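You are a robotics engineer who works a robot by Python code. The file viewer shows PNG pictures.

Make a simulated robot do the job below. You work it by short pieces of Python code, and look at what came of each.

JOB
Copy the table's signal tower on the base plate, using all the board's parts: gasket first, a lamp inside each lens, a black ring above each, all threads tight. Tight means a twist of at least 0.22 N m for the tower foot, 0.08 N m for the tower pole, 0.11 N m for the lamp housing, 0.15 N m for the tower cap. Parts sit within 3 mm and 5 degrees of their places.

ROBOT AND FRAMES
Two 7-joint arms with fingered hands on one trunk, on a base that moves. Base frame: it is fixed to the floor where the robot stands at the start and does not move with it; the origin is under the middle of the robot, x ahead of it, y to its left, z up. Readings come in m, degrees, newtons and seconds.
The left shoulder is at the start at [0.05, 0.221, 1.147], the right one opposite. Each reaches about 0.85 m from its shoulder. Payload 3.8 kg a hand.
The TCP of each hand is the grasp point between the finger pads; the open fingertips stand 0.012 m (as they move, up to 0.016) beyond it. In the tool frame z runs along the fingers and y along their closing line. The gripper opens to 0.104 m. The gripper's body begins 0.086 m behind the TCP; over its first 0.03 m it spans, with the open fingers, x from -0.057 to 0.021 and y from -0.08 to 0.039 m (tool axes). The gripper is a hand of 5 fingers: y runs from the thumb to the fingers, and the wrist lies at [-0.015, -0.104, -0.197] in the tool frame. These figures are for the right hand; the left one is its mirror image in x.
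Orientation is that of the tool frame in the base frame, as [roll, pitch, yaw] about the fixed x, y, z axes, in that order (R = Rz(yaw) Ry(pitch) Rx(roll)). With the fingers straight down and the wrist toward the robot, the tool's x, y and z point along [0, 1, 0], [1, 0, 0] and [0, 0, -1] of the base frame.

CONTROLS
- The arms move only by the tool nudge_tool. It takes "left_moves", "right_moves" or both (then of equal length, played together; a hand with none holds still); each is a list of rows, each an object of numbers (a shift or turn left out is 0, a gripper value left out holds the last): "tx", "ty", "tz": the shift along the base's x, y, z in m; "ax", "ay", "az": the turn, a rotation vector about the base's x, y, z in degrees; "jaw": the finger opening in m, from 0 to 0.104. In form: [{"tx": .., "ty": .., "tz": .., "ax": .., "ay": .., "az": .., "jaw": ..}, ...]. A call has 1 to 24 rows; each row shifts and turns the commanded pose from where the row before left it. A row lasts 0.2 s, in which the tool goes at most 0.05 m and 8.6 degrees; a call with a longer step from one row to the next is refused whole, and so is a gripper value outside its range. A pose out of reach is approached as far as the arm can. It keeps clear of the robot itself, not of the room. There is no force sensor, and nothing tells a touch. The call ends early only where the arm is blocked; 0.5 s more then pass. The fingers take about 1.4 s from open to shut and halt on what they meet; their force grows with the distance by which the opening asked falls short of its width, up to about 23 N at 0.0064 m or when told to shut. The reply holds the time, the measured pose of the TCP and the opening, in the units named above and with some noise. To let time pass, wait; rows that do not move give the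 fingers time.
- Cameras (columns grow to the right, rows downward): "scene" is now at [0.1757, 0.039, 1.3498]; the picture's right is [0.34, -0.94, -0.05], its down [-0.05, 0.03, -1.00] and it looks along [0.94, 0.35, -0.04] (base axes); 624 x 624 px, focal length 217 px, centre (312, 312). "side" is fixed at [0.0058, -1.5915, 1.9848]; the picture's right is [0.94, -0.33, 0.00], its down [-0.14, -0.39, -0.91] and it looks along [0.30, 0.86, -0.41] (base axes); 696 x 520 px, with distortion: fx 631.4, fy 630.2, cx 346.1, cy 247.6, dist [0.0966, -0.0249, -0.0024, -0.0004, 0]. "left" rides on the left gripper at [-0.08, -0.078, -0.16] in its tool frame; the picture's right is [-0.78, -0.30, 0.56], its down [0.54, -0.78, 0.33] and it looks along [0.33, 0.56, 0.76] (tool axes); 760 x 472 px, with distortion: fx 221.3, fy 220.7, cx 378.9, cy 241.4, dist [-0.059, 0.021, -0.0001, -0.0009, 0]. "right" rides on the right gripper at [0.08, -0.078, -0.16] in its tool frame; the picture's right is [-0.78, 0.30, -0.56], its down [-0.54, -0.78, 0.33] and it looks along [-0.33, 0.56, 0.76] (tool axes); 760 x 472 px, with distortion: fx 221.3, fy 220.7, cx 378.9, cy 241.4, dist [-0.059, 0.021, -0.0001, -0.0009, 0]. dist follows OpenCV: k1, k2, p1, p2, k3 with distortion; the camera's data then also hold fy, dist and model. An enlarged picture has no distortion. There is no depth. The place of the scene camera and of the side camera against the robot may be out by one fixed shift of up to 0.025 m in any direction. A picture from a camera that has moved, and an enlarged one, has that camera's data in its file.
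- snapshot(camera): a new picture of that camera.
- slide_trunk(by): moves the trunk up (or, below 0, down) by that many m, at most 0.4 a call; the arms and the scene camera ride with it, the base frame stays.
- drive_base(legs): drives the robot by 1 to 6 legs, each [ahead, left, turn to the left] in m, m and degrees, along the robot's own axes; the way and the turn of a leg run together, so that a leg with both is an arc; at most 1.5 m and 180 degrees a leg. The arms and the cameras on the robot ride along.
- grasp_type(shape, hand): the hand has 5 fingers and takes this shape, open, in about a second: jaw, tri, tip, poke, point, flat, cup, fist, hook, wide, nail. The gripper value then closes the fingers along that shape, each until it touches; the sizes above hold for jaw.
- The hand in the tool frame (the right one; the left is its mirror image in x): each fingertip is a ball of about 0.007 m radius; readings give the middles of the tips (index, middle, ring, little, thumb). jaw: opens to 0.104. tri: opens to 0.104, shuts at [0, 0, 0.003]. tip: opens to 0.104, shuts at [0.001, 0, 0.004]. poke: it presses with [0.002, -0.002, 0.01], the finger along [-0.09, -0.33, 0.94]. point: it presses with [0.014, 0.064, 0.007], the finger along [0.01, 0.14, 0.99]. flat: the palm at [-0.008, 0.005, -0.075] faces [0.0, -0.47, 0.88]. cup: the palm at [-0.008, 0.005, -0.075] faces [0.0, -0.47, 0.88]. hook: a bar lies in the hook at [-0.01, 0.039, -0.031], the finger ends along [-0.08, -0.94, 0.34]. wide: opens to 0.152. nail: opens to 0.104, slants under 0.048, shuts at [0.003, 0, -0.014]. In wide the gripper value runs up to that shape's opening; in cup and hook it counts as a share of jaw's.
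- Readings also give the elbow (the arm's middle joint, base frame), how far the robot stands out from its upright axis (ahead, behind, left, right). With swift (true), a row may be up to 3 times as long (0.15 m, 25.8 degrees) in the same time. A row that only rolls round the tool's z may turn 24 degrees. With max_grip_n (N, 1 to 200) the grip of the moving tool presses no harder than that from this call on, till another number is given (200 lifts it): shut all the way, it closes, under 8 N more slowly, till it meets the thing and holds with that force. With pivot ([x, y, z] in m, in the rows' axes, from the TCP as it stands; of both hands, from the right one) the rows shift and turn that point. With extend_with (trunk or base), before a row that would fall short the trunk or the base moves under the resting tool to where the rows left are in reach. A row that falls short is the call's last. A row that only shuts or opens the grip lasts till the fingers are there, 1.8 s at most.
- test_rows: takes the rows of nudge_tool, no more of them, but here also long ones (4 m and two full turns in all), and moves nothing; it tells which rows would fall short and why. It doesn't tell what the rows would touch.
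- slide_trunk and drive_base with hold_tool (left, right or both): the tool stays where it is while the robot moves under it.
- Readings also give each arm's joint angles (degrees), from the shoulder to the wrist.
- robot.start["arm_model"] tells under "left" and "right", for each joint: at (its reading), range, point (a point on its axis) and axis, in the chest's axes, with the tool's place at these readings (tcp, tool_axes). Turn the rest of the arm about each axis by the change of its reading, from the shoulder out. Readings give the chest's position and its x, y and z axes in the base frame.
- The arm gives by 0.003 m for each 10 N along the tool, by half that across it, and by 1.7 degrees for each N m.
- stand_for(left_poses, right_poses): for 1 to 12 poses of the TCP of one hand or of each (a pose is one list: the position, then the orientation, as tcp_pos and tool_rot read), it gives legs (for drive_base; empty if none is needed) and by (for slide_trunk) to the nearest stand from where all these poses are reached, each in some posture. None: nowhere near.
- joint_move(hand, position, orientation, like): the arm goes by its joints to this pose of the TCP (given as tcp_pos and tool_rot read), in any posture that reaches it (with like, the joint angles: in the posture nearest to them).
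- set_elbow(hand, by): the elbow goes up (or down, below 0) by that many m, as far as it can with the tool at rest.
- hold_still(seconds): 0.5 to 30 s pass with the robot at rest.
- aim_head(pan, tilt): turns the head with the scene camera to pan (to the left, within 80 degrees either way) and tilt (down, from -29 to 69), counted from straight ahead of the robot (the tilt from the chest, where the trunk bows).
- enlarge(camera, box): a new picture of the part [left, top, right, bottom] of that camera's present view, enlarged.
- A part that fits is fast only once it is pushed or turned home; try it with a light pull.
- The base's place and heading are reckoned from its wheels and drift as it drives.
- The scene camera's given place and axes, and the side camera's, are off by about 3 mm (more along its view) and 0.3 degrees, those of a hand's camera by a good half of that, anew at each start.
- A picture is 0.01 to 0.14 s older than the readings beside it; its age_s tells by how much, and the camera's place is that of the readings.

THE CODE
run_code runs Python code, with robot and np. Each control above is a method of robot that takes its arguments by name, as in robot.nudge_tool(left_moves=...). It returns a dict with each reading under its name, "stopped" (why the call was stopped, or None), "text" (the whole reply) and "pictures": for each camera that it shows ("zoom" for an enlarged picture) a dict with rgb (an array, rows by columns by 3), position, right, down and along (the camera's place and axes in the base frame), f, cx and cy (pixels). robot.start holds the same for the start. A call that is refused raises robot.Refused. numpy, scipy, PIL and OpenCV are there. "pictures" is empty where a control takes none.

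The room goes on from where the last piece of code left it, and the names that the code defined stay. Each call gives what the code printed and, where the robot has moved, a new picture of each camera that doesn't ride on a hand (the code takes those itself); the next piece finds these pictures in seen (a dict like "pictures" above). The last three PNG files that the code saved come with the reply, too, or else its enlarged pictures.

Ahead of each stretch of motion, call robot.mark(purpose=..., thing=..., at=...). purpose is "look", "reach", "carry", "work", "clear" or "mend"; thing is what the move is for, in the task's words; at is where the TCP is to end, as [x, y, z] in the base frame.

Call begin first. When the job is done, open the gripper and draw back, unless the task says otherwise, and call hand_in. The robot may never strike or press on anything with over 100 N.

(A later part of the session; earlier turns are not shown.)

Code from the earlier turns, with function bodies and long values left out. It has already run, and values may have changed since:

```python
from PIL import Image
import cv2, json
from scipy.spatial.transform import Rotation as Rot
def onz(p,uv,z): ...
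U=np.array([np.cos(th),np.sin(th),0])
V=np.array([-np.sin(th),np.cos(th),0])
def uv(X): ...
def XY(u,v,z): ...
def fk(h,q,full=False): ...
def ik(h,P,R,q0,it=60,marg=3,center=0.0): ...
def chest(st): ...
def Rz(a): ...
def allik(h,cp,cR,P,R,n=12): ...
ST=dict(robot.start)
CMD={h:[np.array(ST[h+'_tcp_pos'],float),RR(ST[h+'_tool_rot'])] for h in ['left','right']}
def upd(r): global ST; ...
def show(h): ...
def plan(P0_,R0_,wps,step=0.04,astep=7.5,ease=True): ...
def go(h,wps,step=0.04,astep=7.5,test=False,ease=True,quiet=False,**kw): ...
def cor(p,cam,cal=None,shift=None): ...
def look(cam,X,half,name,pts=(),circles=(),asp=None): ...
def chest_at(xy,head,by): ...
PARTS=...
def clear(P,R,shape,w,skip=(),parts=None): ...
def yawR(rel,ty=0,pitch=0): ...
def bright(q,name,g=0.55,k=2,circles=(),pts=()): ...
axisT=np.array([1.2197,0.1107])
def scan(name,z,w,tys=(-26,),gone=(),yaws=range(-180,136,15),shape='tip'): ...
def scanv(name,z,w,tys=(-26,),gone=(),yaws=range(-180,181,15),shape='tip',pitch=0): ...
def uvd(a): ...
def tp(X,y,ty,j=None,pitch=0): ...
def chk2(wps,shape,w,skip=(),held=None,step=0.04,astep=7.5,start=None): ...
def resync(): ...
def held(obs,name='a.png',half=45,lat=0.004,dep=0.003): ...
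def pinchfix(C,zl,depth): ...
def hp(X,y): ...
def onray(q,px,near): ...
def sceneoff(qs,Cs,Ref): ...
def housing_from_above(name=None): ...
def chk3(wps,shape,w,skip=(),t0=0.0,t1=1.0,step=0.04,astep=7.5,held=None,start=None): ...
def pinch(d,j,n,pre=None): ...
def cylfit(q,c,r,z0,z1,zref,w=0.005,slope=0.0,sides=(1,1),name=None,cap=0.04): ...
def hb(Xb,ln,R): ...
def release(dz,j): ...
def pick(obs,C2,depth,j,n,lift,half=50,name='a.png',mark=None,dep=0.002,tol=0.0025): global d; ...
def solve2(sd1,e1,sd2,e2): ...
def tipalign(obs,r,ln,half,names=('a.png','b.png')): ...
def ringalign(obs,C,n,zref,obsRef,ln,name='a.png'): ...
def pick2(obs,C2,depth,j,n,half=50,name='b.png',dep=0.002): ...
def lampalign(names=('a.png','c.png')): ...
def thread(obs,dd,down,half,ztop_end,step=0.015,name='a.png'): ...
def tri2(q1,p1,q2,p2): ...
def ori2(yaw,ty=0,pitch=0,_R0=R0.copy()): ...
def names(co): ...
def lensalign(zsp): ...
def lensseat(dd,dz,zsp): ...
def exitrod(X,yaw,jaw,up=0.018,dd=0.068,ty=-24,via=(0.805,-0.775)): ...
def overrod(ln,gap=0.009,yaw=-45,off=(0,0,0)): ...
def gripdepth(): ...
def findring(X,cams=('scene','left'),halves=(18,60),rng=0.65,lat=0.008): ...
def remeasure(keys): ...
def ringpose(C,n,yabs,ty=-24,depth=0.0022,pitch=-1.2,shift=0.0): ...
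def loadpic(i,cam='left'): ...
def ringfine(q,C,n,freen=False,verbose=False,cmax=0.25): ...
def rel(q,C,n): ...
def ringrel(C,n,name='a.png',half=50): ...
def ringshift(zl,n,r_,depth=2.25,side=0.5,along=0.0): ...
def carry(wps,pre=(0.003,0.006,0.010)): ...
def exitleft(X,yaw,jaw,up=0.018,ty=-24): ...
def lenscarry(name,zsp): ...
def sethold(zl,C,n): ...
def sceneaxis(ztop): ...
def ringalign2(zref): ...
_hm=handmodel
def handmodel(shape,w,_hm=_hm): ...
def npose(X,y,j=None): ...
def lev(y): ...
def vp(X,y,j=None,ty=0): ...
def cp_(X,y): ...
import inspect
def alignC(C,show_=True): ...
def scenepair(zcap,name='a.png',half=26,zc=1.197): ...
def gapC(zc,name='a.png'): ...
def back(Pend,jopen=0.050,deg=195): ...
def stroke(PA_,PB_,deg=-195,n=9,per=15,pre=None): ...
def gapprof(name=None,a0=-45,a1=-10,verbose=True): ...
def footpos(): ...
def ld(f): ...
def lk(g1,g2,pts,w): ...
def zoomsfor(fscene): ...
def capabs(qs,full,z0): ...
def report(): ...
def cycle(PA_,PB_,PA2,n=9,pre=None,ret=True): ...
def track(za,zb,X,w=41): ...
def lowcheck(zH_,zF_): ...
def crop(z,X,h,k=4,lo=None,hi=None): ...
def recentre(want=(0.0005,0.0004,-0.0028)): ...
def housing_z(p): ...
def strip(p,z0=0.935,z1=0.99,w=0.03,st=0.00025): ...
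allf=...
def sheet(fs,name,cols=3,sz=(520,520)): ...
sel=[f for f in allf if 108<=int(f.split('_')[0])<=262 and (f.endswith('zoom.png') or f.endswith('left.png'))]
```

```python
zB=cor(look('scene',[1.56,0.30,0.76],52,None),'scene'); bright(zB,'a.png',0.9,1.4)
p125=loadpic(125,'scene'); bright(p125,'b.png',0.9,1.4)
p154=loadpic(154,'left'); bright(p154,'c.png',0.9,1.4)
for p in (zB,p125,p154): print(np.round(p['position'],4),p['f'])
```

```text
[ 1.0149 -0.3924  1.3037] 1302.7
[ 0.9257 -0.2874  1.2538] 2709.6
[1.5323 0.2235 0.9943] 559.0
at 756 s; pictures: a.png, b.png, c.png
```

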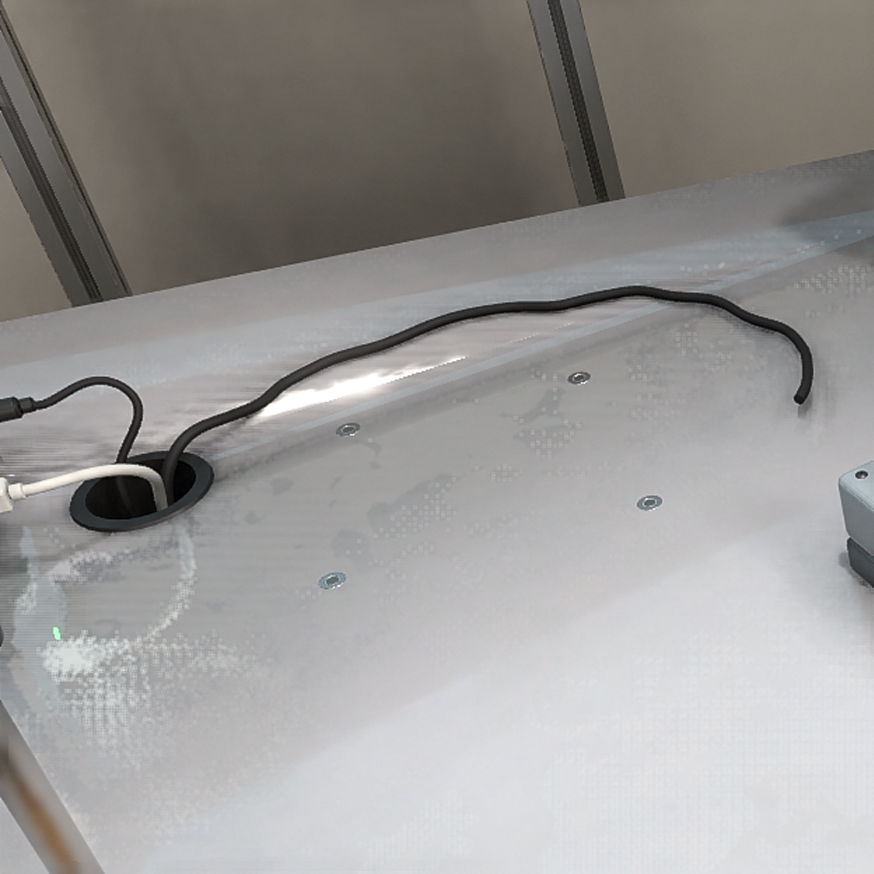

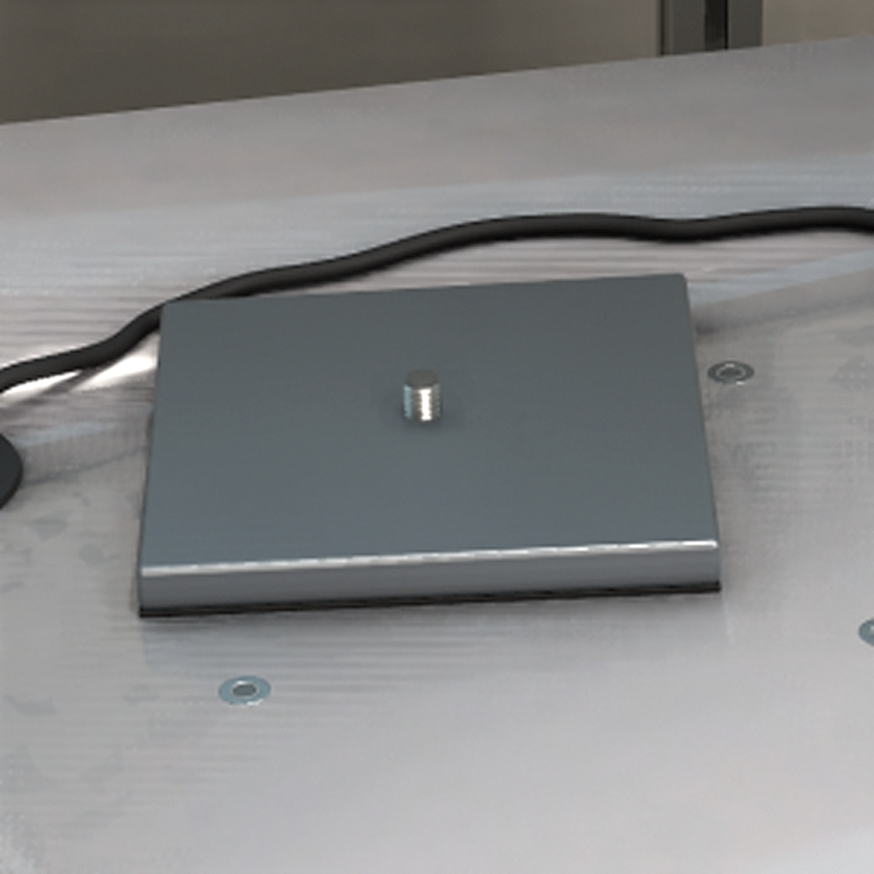

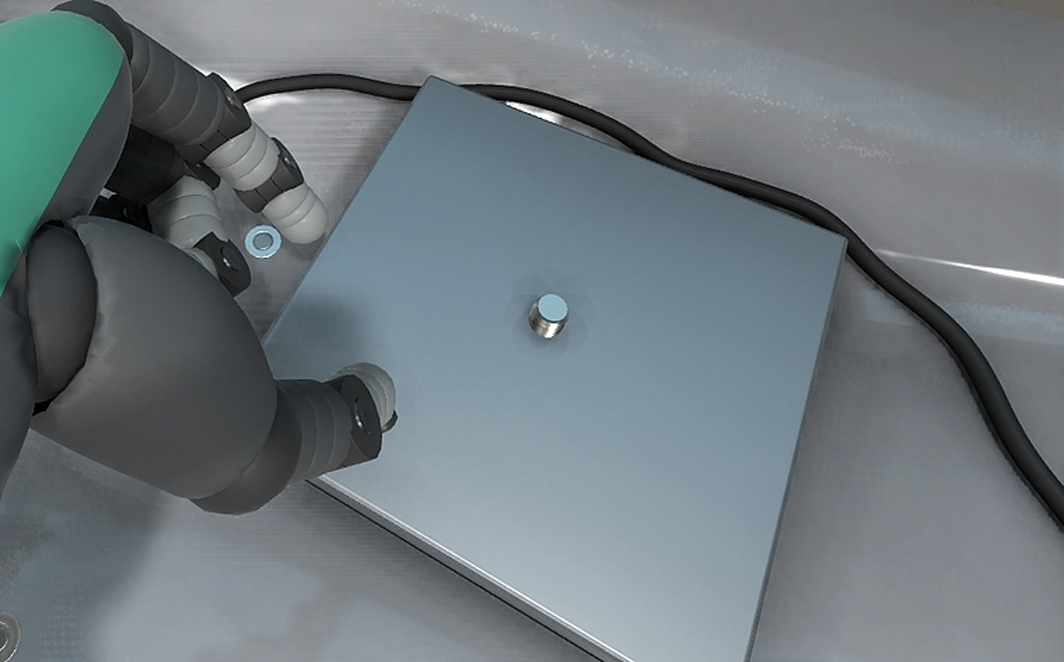

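```python
f=lambda p,u,v,z:onz(p,(u/1.4,v/1.4),z)
def ztest(zt):
    return np.array([f(zB,*w,zt) for w in [(332,580),(347,429),(579,378),(649,503)]])
ZT=0.762
W=ztest(ZT); print('inserts now',W.round(4).tolist(),[uv(w).round(3).tolist() for w in W])
W125=np.array([f(p125,244,690,ZT),f(p125,730,372,ZT)]); print('125',W125.round(4).tolist(),(W125-W[[0,2]]).round(4).tolist())
c125=np.array([f(p125,*w,0.7755) for w in [(141,572),(719,543),(686,274),(162,306)]]); print('corners',[uv(c).round(4).tolist() for c in c125],'stud',uv(f(p125,423,416,0.7755)))
W154=np.array([f(p154,263,241,ZT),f(p154,-3,637,ZT)]); print('154',W154.round(4).tolist(),(W154-W[[1,0]]).round(4).tolist())
c154=np.array([f(p154,*w,0.7755) for w in [(431,76),(848,240),(320,476),(630,659)]]); print('corners',[uv(c).round(4).tolist() for c in c154],'stud',uv(f(p154,547,325,0.7755)))
ang=lambda a,b:round(float(np.degrees(np.arctan2(*(uv(b)-uv(a))[[1,0]]))),1)
print('orig edge',ang(c125[0],c125[1]),'shifted edge',ang(c154[0],c154[1]),ang(c154[2],c154[3]))
zP=cor(look('scene',np.r_[axisT,0.77],45,None),'scene'); bright(zP,'a.png',0.9,1.4)
full=cor(robot.snapshot(camera='scene')['pictures']['scene'],'scene'); bright(full,'b.png',0.9,2)
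```

```text
inserts now [[1.4459, 0.2626, 0.762], [1.5446, 0.3489, 0.762], [1.6327, 0.267, 0.762], [1.5559, 0.1611, 0.762]] [[1.167, -0.893, 0.762], [1.298, -0.908, 0.762], [1.296, -1.028, 0.762], [1.166, -1.042, 0.762]]
125 [[1.446, 0.2604, 0.762], [1.6328, 0.265, 0.762]] [[0.0001, -0.0022, 0.0], [0.0001, -0.0019, 0.0]]
corners [[1.2012, -0.8724, 0.7755], [1.1891, -1.0092, 0.7755], [1.3257, -1.0225, 0.7755], [1.3376, -0.8838, 0.7755]] stud [ 1.2636 -0.9467  0.7755]
154 [[1.5455, 0.3489, 0.762], [1.4471, 0.2637, 0.762]] [[0.0009, 0.0, 0.0], [0.0012, 0.0011, 0.0]]
corners [[1.3748, -0.9408, 0.7755], [1.3576, -1.0771, 0.7755], [1.2347, -0.9563, 0.7755], [1.2256, -1.0376, 0.7755]] stud [ 1.2979 -1.001   0.7755]
orig edge -95.1 shifted edge -97.2 -96.4
at 756 s; pictures: a.png, b.png
```

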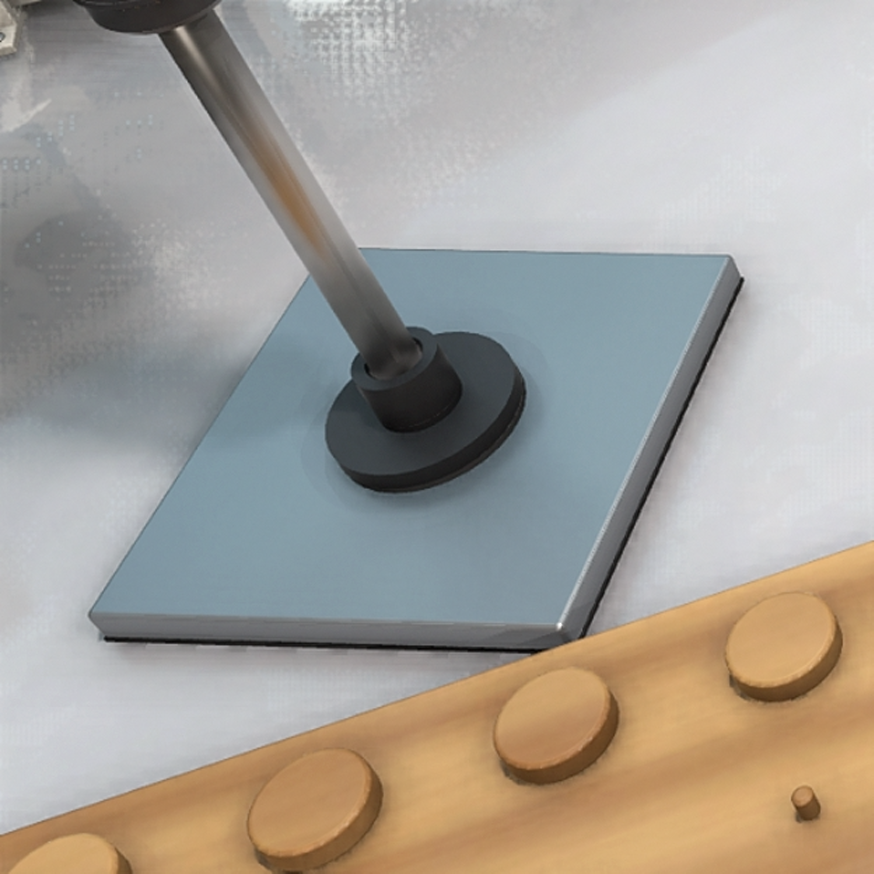

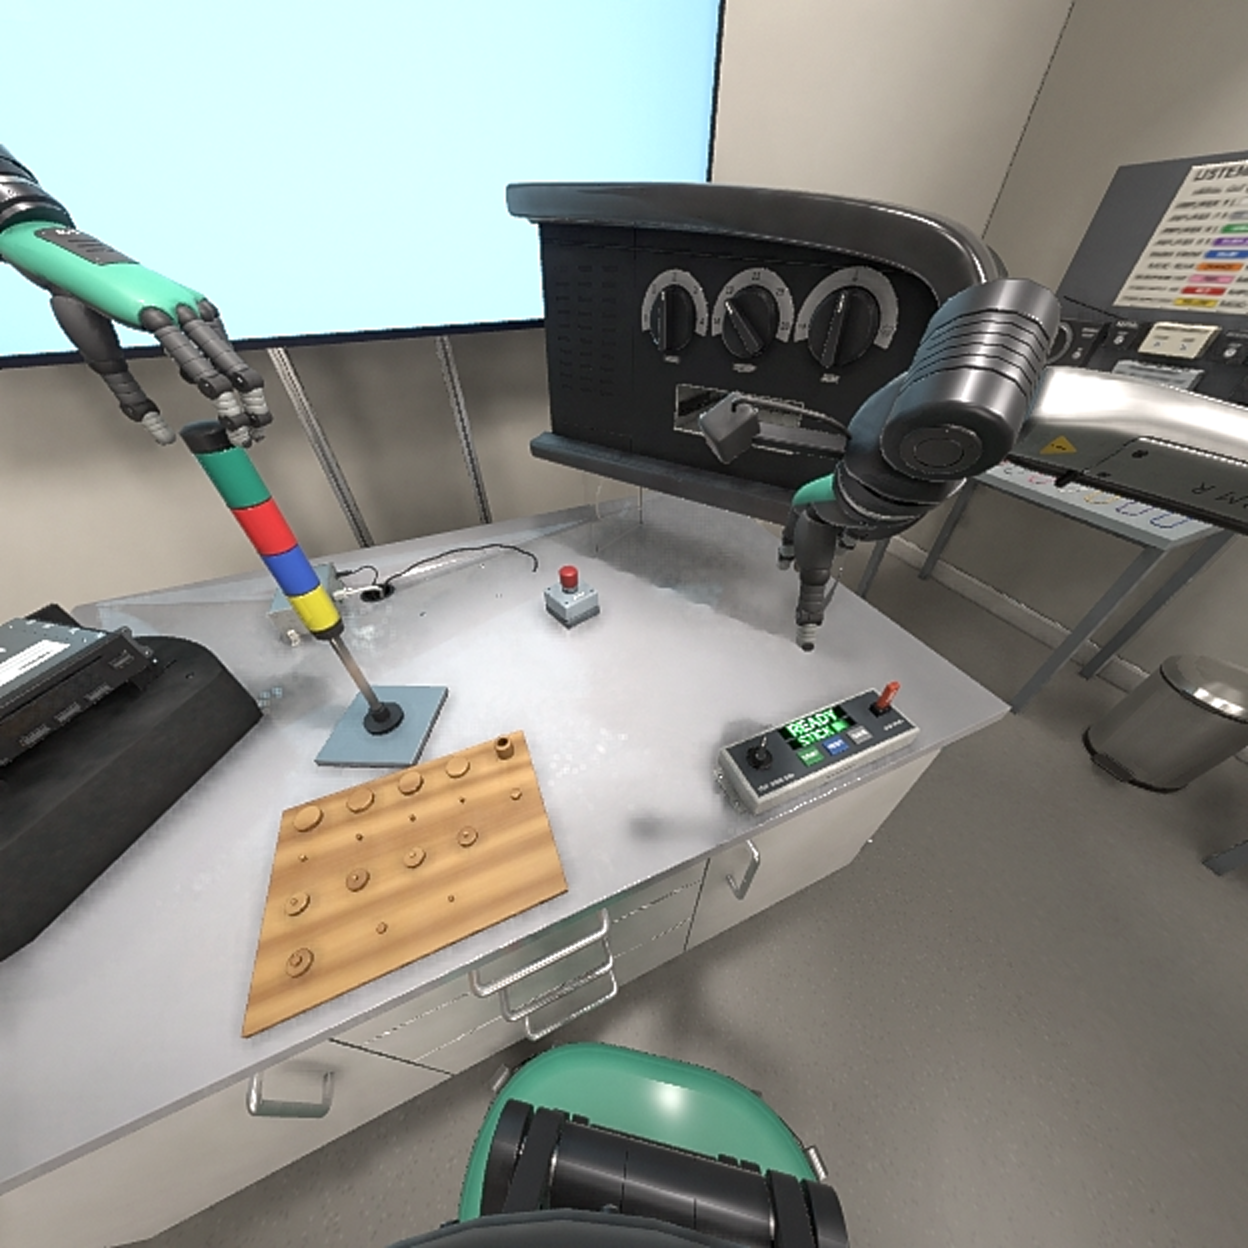

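```python
cN=np.array([f(zP,*w,0.7755) for w in [(89,615),(560,625),(730,256)]]); cN=np.r_[cN,[cN[0]+cN[2]-cN[1]]]
print([uv(c).round(4).tolist() for c in cN],'centre',uv(cN.mean(0)),'edges',ang(cN[0],cN[1]),ang(cN[1],cN[2]),np.linalg.norm(cN[0]-cN[1]),np.linalg.norm(cN[1]-cN[2]))
g2=lambda u,v,z:uv(onz(full,(u/2,v/2),z)).round(3).tolist()
print('board',[g2(*w,0.772) for w in [(283,810),(523,731),(567,888),(243,1035)]])
print('holder top',g2(503,742,0.797))
print('stop box base',[g2(*w,0.762) for w in [(546,610),(570,628),(599,611)]])
print('table front',[g2(*w,0.762) for w in [(0,1182),(470,955),(1008,708)]])
print('controller',[g2(*w,0.762) for w in [(275,628),(292,646),(335,612)]])
print('black unit',[g2(*w,0.762) for w in [(0,962),(262,716)]])
print('base uv',uv(np.array([0.8768,-0.4486,0])),'heading rel',15.2-47.7)
print('TV bottom edge / dash',)
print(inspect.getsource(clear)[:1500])
```

```text
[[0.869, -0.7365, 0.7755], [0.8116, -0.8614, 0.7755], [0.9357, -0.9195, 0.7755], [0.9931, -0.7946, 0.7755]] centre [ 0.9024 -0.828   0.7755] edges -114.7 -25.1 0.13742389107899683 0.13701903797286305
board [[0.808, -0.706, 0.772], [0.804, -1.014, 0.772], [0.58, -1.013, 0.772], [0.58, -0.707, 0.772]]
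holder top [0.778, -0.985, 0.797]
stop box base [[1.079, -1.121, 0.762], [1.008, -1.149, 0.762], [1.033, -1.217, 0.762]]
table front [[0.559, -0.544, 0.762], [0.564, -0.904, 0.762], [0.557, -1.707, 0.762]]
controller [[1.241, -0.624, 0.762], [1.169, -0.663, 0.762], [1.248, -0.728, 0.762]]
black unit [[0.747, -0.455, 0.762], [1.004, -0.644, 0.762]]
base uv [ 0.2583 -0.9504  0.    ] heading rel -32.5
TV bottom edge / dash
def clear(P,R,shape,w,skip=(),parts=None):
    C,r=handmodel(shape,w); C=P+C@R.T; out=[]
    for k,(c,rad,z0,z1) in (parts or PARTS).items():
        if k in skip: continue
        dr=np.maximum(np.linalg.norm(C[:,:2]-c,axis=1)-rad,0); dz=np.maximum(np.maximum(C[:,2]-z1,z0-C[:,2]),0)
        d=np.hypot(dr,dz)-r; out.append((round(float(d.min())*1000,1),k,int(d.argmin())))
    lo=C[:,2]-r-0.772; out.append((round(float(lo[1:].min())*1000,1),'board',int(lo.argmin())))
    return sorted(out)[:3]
at 756 s; pictures: none, as the robot has not moved
```

```python
Cn=XY(0.9024,-0.828,0); Cg=XY(1.276,-0.976,0)
dP=(Cg-Cn); Lp=np.linalg.norm(dP); dP/=Lp; print(Lp,np.degrees(np.arctan2(dP@V,dP@U)))
Z=np.array([0,0,1.])
def pushR(p,side,a=None,roll=0):
    d=dP if a is None else uvd(a); p=np.radians(p); z=np.cos(p)*d-np.sin(p)*Z; x=side*(-np.sin(p)*d-np.cos(p)*Z); y=np.cross(z,x)
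    return np.array([x,y,z]).T@Rot.from_rotvec([0,0,np.radians(roll)]).as_matrix()
def pose6(P,R): return [float(v) for v in P]+[float(v) for v in Rot.from_matrix(R).as_euler('xyz',degrees=True)]
for side in (1,-1):
    for p in (60,45,35):
        R=pushR(p,side); Pe=Cg-0.076*dP+0.771*Z
        r=robot.stand_for(left_poses=[pose6(Pe,R)]); print(side,p,r['text'].split('\n')[0][:260])
```

```text
0.4018469360341077 -21.61077728198029
1 60 legs: [[0.0, 0.0, -30.0]]
1 45 legs: [[0.0, 0.0, -30.0]]
1 35 legs: [[0.0, 0.0, -30.0]]
-1 60 legs: None
-1 45 legs: None
-1 35 legs: None
at 756 s; pictures: scene, side
```

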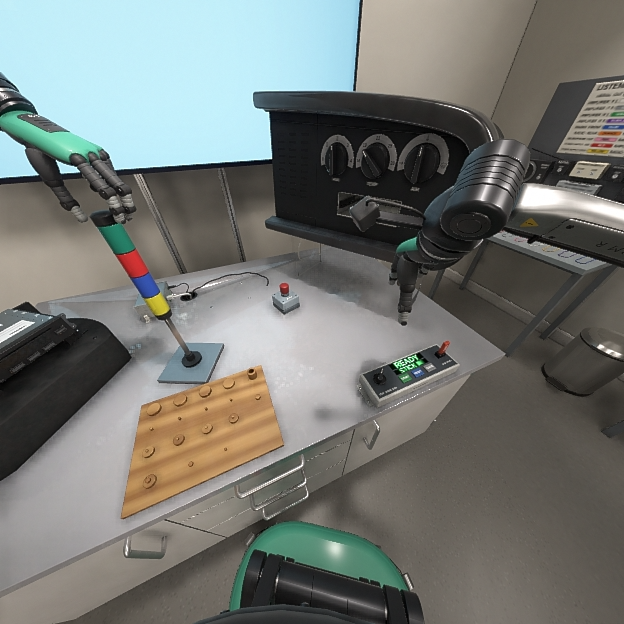

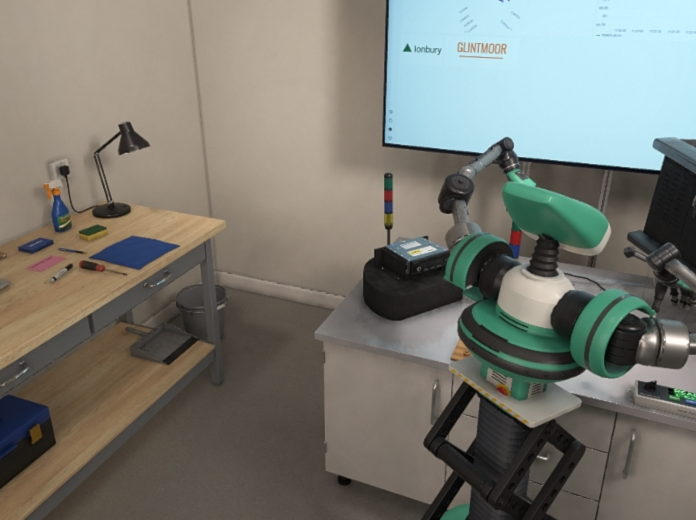

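```python
import types
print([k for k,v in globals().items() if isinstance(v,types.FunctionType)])
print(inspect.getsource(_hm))
def palmR(t,a=None,yaw=0):
    """palm down: y forward; t: tilt of the fingers forward from straight down"""
    d=dP if a is None else uvd(a); t=np.radians(t); z=np.sin(t)*d-np.cos(t)*Z; y=np.cos(t)*d+np.sin(t)*Z
    return Rz(yaw)@np.array([np.cross(y,z),y,z]).T
for t in (0,15,30,45):
    R=palmR(t)
    for nm,tip in (('jaw',np.array([0.011,0.059,0.004])),('flat',np.array([0.008,0.106,-0.02]))):
        Pe=Cg-0.076*dP+0.771*Z-R@tip
        r=robot.stand_for(left_poses=[pose6(Pe,R)]); print(t,nm,r['text'].replace('\n',' | ')[:200])
```

```text
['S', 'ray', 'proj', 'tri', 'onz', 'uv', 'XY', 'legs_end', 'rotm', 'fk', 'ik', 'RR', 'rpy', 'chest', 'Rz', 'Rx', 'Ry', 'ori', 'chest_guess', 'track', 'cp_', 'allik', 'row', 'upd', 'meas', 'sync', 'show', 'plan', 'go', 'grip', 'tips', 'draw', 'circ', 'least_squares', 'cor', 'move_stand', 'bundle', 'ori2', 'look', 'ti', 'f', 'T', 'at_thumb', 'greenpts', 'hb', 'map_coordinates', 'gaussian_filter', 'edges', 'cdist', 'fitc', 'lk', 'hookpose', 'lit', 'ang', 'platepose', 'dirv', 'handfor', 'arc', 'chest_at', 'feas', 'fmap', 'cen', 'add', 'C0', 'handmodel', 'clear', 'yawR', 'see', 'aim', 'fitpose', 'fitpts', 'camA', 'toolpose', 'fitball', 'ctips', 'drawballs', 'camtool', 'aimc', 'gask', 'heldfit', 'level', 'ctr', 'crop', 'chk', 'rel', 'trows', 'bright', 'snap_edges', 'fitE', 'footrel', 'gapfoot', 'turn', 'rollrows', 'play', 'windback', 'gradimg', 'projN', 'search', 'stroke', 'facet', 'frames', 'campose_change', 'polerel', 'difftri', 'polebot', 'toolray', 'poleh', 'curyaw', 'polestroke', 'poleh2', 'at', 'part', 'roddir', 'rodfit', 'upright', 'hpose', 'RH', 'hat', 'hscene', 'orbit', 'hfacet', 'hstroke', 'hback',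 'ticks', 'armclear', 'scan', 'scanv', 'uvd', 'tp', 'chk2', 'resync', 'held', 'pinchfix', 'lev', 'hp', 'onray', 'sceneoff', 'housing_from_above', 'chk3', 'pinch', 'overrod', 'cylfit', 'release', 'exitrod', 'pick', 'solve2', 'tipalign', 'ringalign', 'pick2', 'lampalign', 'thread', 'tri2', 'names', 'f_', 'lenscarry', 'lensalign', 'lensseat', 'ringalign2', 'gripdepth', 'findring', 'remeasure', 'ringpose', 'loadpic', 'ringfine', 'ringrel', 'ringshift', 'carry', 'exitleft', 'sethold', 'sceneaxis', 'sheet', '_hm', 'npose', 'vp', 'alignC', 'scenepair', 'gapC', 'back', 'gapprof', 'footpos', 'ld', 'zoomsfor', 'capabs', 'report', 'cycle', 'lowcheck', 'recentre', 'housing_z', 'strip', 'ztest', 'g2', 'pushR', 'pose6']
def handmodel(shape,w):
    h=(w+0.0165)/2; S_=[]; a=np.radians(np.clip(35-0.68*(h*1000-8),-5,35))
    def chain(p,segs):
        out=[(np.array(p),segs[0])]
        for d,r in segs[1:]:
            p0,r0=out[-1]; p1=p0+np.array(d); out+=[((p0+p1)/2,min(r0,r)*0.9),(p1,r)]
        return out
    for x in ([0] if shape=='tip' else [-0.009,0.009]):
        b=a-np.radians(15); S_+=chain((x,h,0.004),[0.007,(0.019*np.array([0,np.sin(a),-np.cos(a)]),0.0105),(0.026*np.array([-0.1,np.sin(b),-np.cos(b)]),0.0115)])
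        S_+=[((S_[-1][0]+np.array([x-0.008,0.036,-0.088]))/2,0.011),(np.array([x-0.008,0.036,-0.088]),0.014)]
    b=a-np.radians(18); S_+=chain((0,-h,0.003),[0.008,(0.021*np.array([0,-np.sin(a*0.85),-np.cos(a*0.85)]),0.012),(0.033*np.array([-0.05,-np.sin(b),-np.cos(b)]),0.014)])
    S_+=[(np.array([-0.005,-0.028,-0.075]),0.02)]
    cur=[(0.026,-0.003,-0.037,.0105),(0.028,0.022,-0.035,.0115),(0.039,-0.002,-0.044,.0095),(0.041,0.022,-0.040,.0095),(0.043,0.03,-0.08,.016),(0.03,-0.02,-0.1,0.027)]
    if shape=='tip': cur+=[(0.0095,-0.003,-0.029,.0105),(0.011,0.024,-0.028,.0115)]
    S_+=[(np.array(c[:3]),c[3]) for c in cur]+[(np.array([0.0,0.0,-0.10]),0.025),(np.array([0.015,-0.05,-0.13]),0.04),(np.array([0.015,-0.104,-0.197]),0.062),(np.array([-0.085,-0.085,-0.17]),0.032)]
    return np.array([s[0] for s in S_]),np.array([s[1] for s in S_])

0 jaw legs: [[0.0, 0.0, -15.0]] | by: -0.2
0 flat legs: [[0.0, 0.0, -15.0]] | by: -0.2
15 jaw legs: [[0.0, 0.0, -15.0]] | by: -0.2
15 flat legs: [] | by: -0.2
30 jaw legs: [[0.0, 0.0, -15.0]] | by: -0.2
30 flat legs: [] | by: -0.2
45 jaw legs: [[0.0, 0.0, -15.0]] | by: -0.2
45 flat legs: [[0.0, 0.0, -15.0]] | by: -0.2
at 756 s; pictures: scene, side
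```

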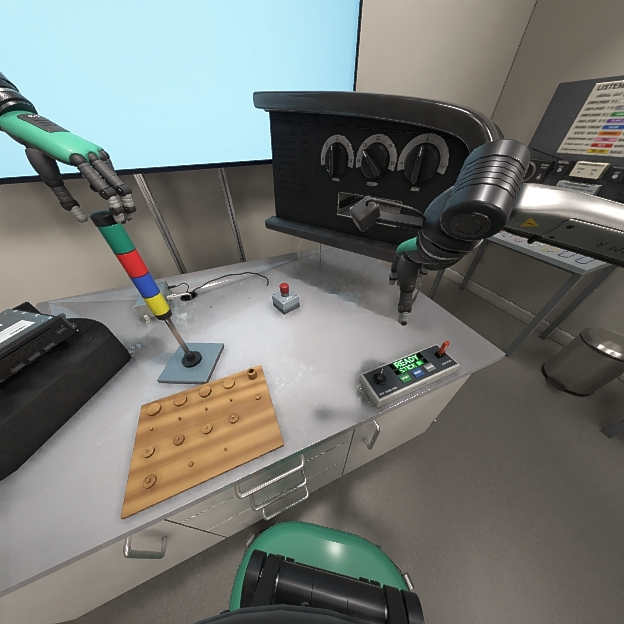

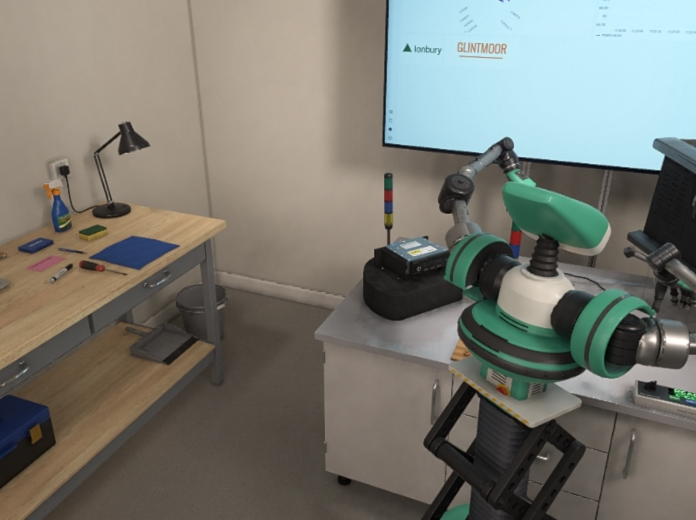

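```python
tipF=np.array([0.008,0.105,-0.019])
S0=Cn-0.076*dP+0.771*Z
def pp(s,t,yaw=0,dz=0,lat=0):
    R=palmR(t,yaw=yaw); return (S0+s*dP+dz*Z+lat*np.cross(Z,dP)-R@tipF,R)
xyB=[0.8768,-0.4486]
print(chest_at(xyB,15.2,0.045)[0],chest(ST)[0])
for by in (-0.10,-0.155,-0.20):
    cp,cR=chest_at(xyB,15.2,by); print('by',by,'shoulder',uv(cp+cR@np.array([0.0397,0.221,0])).round(3))
    for s,t in ((-0.02,0),(0.1,5),(0.2,10),(0.3,15),(0.36,18),(0.41,18)):
        P,R=pp(s,t); o=allik('left',cp,cR,P,R,n=8)
        if o:
            b=max(o,key=lambda x:x[1]); print('  ',s,t,len(o),b[0].round(0),'mg',round(b[1]),'elbow',uv(b[2]).round(2),'wrist',uv(P+R@np.array([0.015,-0.104,-0.197])).round(2))
        else: print('  ',s,t,'none')
```

```text
[ 0.8681 -0.451   1.203 ] [ 0.8751 -0.4512  1.2037]
by -0.1 shoulder [ 0.455 -0.814  1.032]
   -0.02 0 none
   0.1 5 8 [ 106.  120. -111.  136.   45.  -41.   45.] mg 8 elbow [ 0.5  -0.52  1.02] wrist [ 0.72 -0.75  0.93]
   0.2 10 7 [ -28.   68.   33.  119. -138.   45. -140.] mg 25 elbow [ 0.56 -0.55  0.95] wrist [ 0.8  -0.78  0.91]
   0.3 15 8 [ 50.  82. -52.  99.  38. -31.  55.] mg 45 elbow [ 0.65 -0.6   0.99] wrist [ 0.88 -0.81  0.89]
   0.36 18 7 [ 74.  73. -75.  83.  39. -26.  53.] mg 61 elbow [ 0.69 -0.64  0.98] wrist [ 0.93 -0.83  0.88]
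   0.41 18 7 [ 48.  44. -15.  68.  38. -41.   8.] mg 66 elbow [ 0.68 -0.72  0.86] wrist [ 0.98 -0.85  0.88]
by -0.155 shoulder [ 0.475 -0.826  0.968]
   -0.02 0 none
   0.1 5 none
   0.2 10 6 [  48.  116.  -51.  126. -136.   26. -109.] mg 18 elbow [ 0.6  -0.58  1.07] wrist [ 0.8  -0.78  0.91]
   0.3 15 7 [  2.  81.  12. 108.  47. -41.  42.] mg 36 elbow [ 0.64 -0.59  0.92] wrist [ 0.88 -0.81  0.89]
   0.36 18 7 [ 96.  81. -87.  94.  47. -31.  50.] mg 50 elbow [ 0.69 -0.63  0.95] wrist [ 0.93 -0.83  0.88]
   0.41 18 7 [ 84.  71. -70.  80.  53. -33.  37.] mg 64 elbow [ 0.71 -0.66  0.92] wrist [ 0.98 -0.85  0.88]
by -0.2 shoulder [ 0.491 -0.836  0.916]
   -0.02 0 none
   0.1 5 none
   0.2 10 7 [  66.  122.  -55.  131. -117.   29. -127.] mg 13 elbow [ 0.57 -0.58  1.03] wrist [ 0.8  -0.78  0.91]
   0.3 15 5 [  8.  70.  25. 113.  51. -56.  29.] mg 31 elbow [ 0.64 -0.6   0.82] wrist [ 0.88 -0.81  0.89]
   0.36 18 8 [ 81.  86. -60. 100.  53. -38.  42.] mg 44 elbow [ 0.69 -0.62  0.9 ] wrist [ 0.93 -0.83  0.88]
   0.41 18 8 [ 63.  68. -29.  87.  51. -47.  26.] mg 57 elbow [ 0.71 -0.66  0.84] wrist [ 0.98 -0.85  0.88]
at 756 s; pictures: none, as the robot has not moved
```

```python
for by in (0.045,0.0,-0.04):
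    cp,cR=chest(ST) if by==0.045 else chest_at(xyB,15.2,by); print('by',by,'shoulder',uv(cp+cR@np.array([0.0397,0.221,0])).round(3))
    for s,t in ((-0.02,-5),(-0.02,5),(0.1,5),(0.2,5),(0.3,10),(0.37,10),(0.41,5),(0.41,10),(0.41,15)):
        P,R=pp(s,t); o=allik('left',cp,cR,P,R,n=8)
        if o:
            b=max(o,key=lambda x:x[1]); print('  ',s,t,len(o),b[0].round(0),'mg',round(b[1]),'elbow',uv(b[2]).round(2),'wrist',uv(P+R@np.array([0.015,-0.104,-0.197])).round(2))
        else: print('  ',s,t,'none')
```

```text
by 0.045 shoulder [ 0.408 -0.786  1.2  ]
   -0.02 -5 8 [  59.  103. -108.  126.    8.  -31.   88.] mg 18 elbow [ 0.54 -0.52  1.21] wrist [ 0.64 -0.72  0.97]
   -0.02 5 7 [  62.   99. -120.  124.  -26.  -35.  117.] mg 20 elbow [ 0.54 -0.53  1.2 ] wrist [ 0.61 -0.7   0.93]
   0.1 5 7 [ 56.  87. -99. 108.   0. -28.  99.] mg 36 elbow [ 0.59 -0.56  1.17] wrist [ 0.72 -0.75  0.93]
   0.2 5 6 [  7.  60. -22.  89.  34. -34.  37.] mg 55 elbow [ 0.57 -0.59  1.05] wrist [ 0.81 -0.78  0.93]
   0.3 10 7 [ 26.  39. -15.  60.  37. -32.   7.] mg 58 elbow [ 0.6  -0.7   0.99] wrist [ 0.89 -0.82  0.91]
   0.37 10 none
   0.41 5 none
   0.41 10 none
   0.41 15 none
by 0.0 shoulder [ 0.419 -0.791  1.148]
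   -0.02 -5 8 [  61.  113. -102.  135.   19.  -31.   77.] mg 9 elbow [ 0.51 -0.52  1.2 ] wrist [ 0.64 -0.72  0.97]
   -0.02 5 3 [-51.  24.  32. 134.  32. -41.  11.] mg 10 elbow [ 0.32 -0.56  0.99] wrist [ 0.61 -0.7   0.93]
   0.1 5 5 [-39.  62.  19. 118.  28. -39.  45.] mg 26 elbow [ 0.5  -0.53  1.04] wrist [ 0.72 -0.75  0.93]
   0.2 5 8 [ 50.  81. -74.  99.  33. -30.  64.] mg 45 elbow [ 0.62 -0.58  1.1 ] wrist [ 0.81 -0.78  0.93]
   0.3 10 6 [ 31.  55. -32.  74.  40. -34.  27.] mg 70 elbow [ 0.62 -0.65  0.99] wrist [ 0.89 -0.82  0.91]
   0.37 10 6 [ 54.  46. -50.  48.  55. -28.  12.] mg 46 elbow [ 0.67 -0.72  1.01] wrist [ 0.96 -0.84  0.91]
   0.41 5 none
   0.41 10 none
   0.41 15 none
by -0.04 shoulder [ 0.434 -0.8    1.102]
   -0.02 -5 none
   -0.02 5 none
   0.1 5 8 [ 70. 104. -97. 126.  21. -31.  77.] mg 18 elbow [ 0.56 -0.53  1.12] wrist [ 0.72 -0.75  0.93]
   0.2 5 8 [ 70.  89. -87. 107.  39. -32.  61.] mg 37 elbow [ 0.62 -0.57  1.09] wrist [ 0.81 -0.78  0.93]
   0.3 10 7 [ 28.  60. -24.  85.  41. -40.  29.] mg 59 elbow [ 0.63 -0.63  0.96] wrist [ 0.89 -0.82  0.91]
   0.37 10 8 [ 58.  56. -53.  63.  53. -33.  23.] mg 61 elbow [ 0.68 -0.69  0.99] wrist [ 0.96 -0.84  0.91]
   0.41 5 5 [ 65.  41. -40.  41.  54. -42.   1.] mg 39 elbow [ 0.7  -0.76  0.98] wrist [ 1.01 -0.86  0.93]
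   0.41 10 7 [ 54.  28.  -1.  45.  29. -45. -12.] mg 43 elbow [ 0.67 -0.79  0.93] wrist [ 1.   -0.86  0.91]
   0.41 15 8 [ 53.  37. -21.  47.  42. -33.  -1.] mg 45 elbow [ 0.67 -0.76  0.94] wrist [ 0.98 -0.85  0.89]
at 756 s; pictures: none, as the robot has not moved
```

```python
resync(); P0_,R0_=CMD['left']
PARTS['stack']=(axisT,0.0185,0.955,1.203)
for k in ('trod',): PARTS.pop(k,None)
Ph,Rh=pp(-0.05,-5,dz=0.09); print(uv(Ph),Ph)
wps=[(P0_-0.055*dP+0.022*Z,R0_),(P0_-0.13*dP-0.01*Z,yawR(-100)),(0.5*(P0_-0.13*dP+Ph)-0.035*dP,yawR(-60)),(Ph,Rh)]
print(chk3(wps,'tri',0.062))
print(go('left',wps,test=True))
rows,poses=plan(P0_,R0_,wps)
cp,cR=chest(ST); q=np.array(ST['left_joint angles'])
for P,R in poses[::2]+[poses[-1]]:
    q,e=ik('left',cR.T@(P-cp),cR.T@R,q,center=0.05); el=cp+cR@fk('left',q,True)[2][3]; print(q.round(0),round(e,4),uv(el).round(2),uv(P).round(3))
```

```text
[ 0.6835 -0.7499  0.8512] [1.0147 0.0009 0.8512]
[(13.3, 'stack', 14, 0.0), (55.5, 'L1peg', 7, 0.89), (59.2, 'riser2', 0, 0.89), (59.6, 'L2peg', 0, 0.89), (134.6, 'riser1', 14, 0.74), (150.8, 'thous', 9, 0.66)]
16 every row is in reach
True
[ -35.  118.   47.   58.  144. -104.  -85.] 0.0 [ 0.64 -0.64  1.31] [ 0.885 -0.82   1.196]
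[ -13.  101.   40.   81.  135. -102.  -67.] 0.0 [ 0.6  -0.57  1.26] [ 0.821 -0.795  1.198]
[  -1.   75.   46.  103.  115. -108.  -43.] 0.0 [ 0.58 -0.55  1.14] [ 0.771 -0.775  1.161]
[ -13.   59.   59.  118.  103. -106.  -32.] 0.0 [ 0.53 -0.55  1.07] [ 0.742 -0.766  1.105]
[ -25.   45.   66.  131.   93. -101.  -27.] 0.0 [ 0.46 -0.55  1.03] [ 0.714 -0.756  1.049]
[-33.  31.  65. 140.  80. -93. -22.] 0.0 [ 0.39 -0.57  1.01] [ 0.696 -0.751  0.99 ]
[-37.  24.  56. 141.  65. -84. -15.] 0.0079 [ 0.35 -0.58  1.  ] [ 0.691 -0.75   0.928]
[-40.  16.  45. 141.  46. -76.  -6.] 0.007 [ 0.31 -0.61  0.99] [ 0.685 -0.75   0.867]
[-40.  13.  42. 141.  40. -74.  -3.] 0.0043 [ 0.3  -0.61  0.99] [ 0.684 -0.75   0.851]
at 756 s; pictures: scene, side
```

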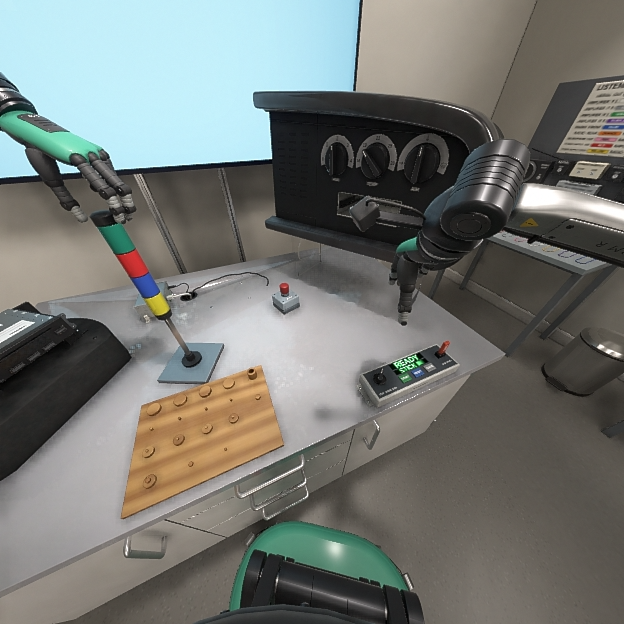

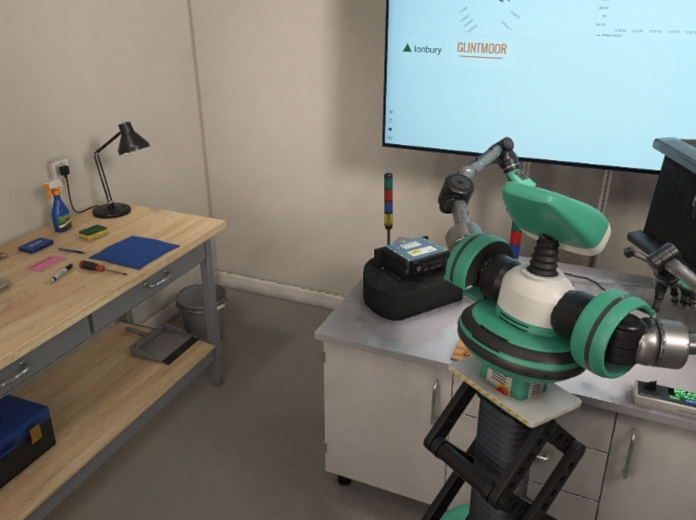

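```python
Ph,Rh=pp(-0.022,-5,dz=0.06)
wps=[(P0_-0.055*dP+0.022*Z,R0_),(P0_-0.125*dP-0.01*Z,yawR(-102)),(XY(0.745,-0.768,1.0),yawR(-60)),(Ph,Rh)]
print(chk3(wps,'tri',0.062),uv(Ph))
assert go('left',wps,test=True)
robot.mark(purpose='reach',thing='base plate',at=[float(v) for v in Ph])
go('left',wps)
sA=cor(robot.snapshot(camera='left')['pictures']['left'],'left'); bright(sA,'a.png',0.9,1.5)
zT=cor(look('scene',np.r_[axisT,1.08],75,None),'scene'); bright(zT,'b.png',0.8,1.4)
```

```text
[(13.3, 'stack', 14, 0.0), (28.7, 'riser1', 14, 0.89), (28.8, 'L2peg', 0, 0.89), (47.6, 'gdisc', 0, 0.86), (105.3, 'thous', 9, 0.62), (117.7, 'tpole', 9, 0.63)] [ 0.7096 -0.7602  0.8212]
16 every row is in reach
left t 759.2 P [1.0411 0.0148 0.8224] dP(mm) [1.3 1.6 1.2] dR [-0.18 -0.09 -0.89] gap 0.0626 q [-34.4, 14.8, 36.7, 134.5, 35.7, -72.4, -3.8] el [0.6796, -0.1793, 0.9701]
at 759 s; pictures: scene, side, a.png, b.png
```

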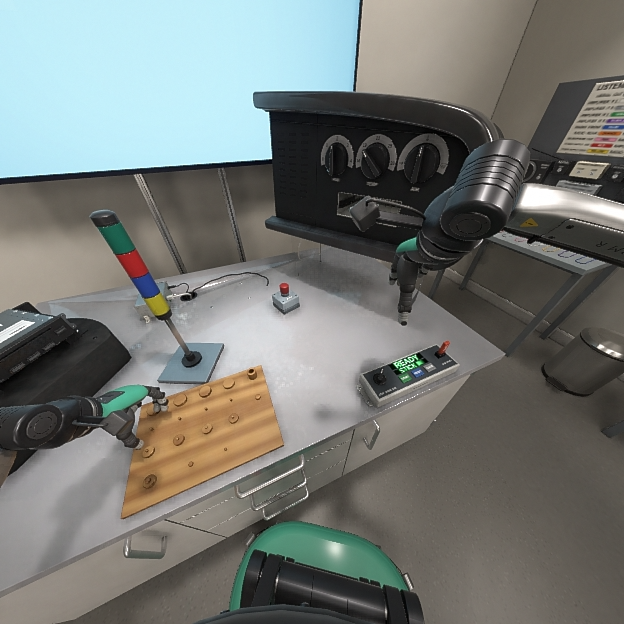

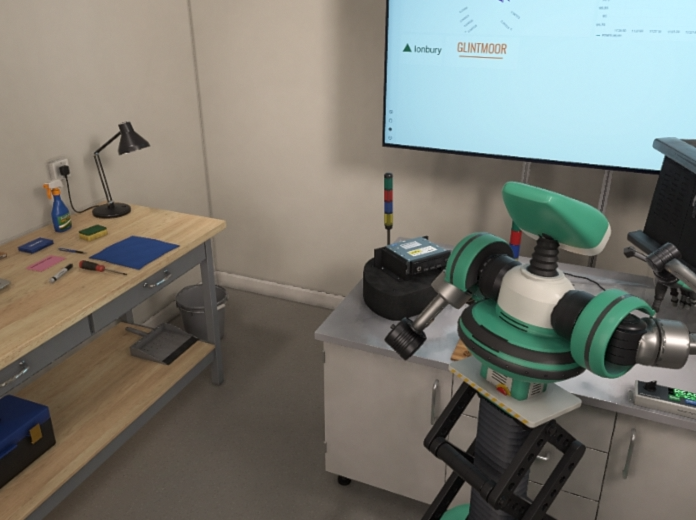

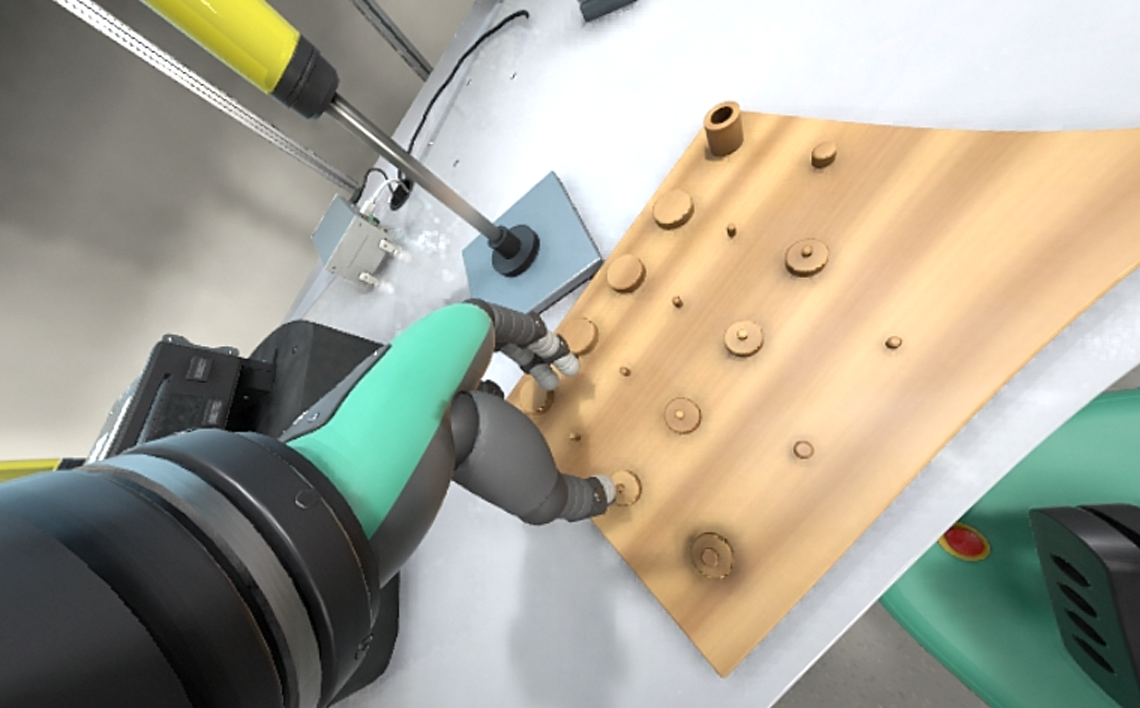

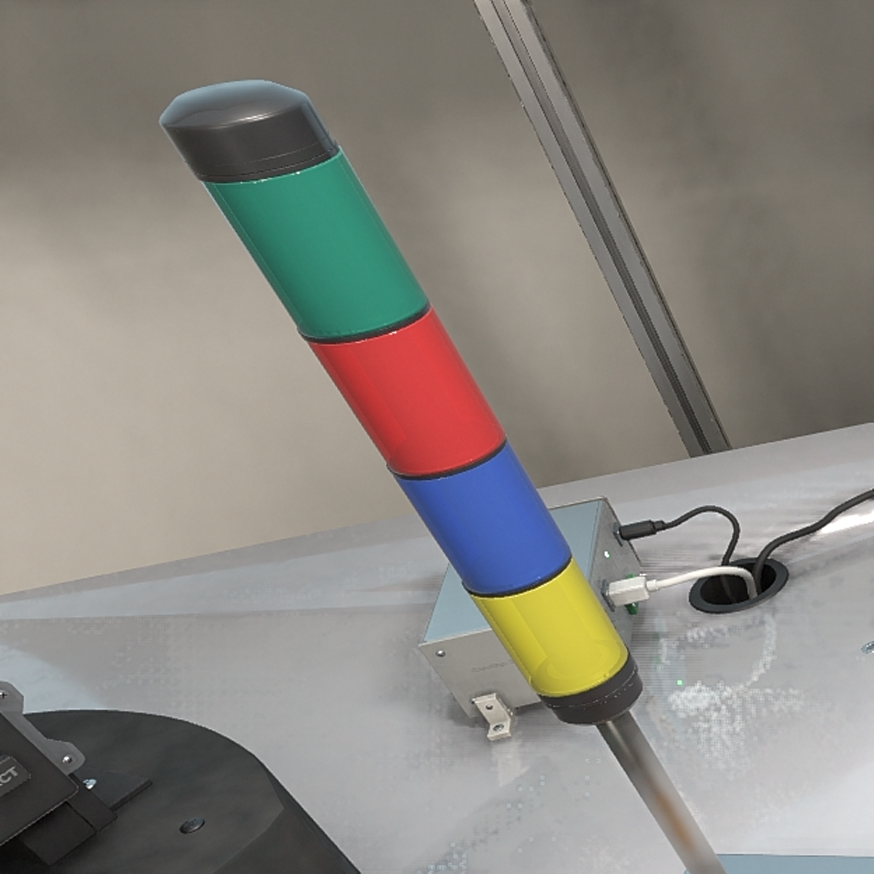

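```python
def lensoffs(q,c,zs):
    out=[]
    for nm,z0,z1,r in zs:
        o,sd,sl,sc=cylfit(q,c,r,z0,z1,(z0+z1)/2,w=0.006,slope=0.04); out.append((nm,round(o*1000,2),round(float(np.degrees(sl)),1),round(sc,2)))
    return sd.round(2),out
zs=[('pole',0.90,0.94,0.007),('yellow',0.985,1.015,0.018),('blue',1.035,1.065,0.018),('red',1.086,1.116,0.018),('green',1.137,1.167,0.018),('cap',1.182,1.190,0.0182)]
print(lensoffs(zT,axisT,zs))
zS=cor(look('side',np.r_[axisT,1.08],60,None),'side'); bright(zS,'b.png',0.8,1.2)
r=upd(robot.grasp_type(shape='flat',hand='left')); show('left'); print(ST['left_fingertips'],ST['left_finger_gap'])
sA=cor(look('left',XY(0.82,-0.79,0.79),110,None),'left'); bright(sA,'a.png',0.9,1.5)
zS=cor(look('scene',XY(0.78,-0.78,0.80),70,None),'scene'); bright(zS,'c.png',0.8,1.4)
```

```text
(array([ 0.93, -0.38,  0.  ]), [('pole', np.float64(0.05), 0.2, np.float64(0.98)), ('yellow', np.float64(-0.25), -0.1, np.float64(0.95)), ('blue', np.float64(0.45), -0.3, np.float64(0.96)), ('red', np.float64(1.0), 0.1, np.float64(0.96)), ('green', np.float64(1.05), -0.2, np.float64(0.94)), ('cap', np.float64(0.6), 2.3, np.float64(0.67))])
left t 760.1 P [1.0414 0.0152 0.8226] dP(mm) [1.6 2.  1.4] dR [-0.18 -0.09 -0.99] gap 0.0961 q [-34.3, 14.9, 36.7, 134.4, 35.8, -72.4, -3.8] el [0.6816, -0.1794, 0.9705]
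[[-0.012, 0.0947, -0.0229], [0.0106, 0.1031, -0.0159], [0.0328, 0.0883, -0.0146], [0.0554, 0.069, -0.029], [-0.0465, 0.0544, -0.0457]] 0.0961
at 760 s; pictures: scene, side, b.png, a.png, c.png
```

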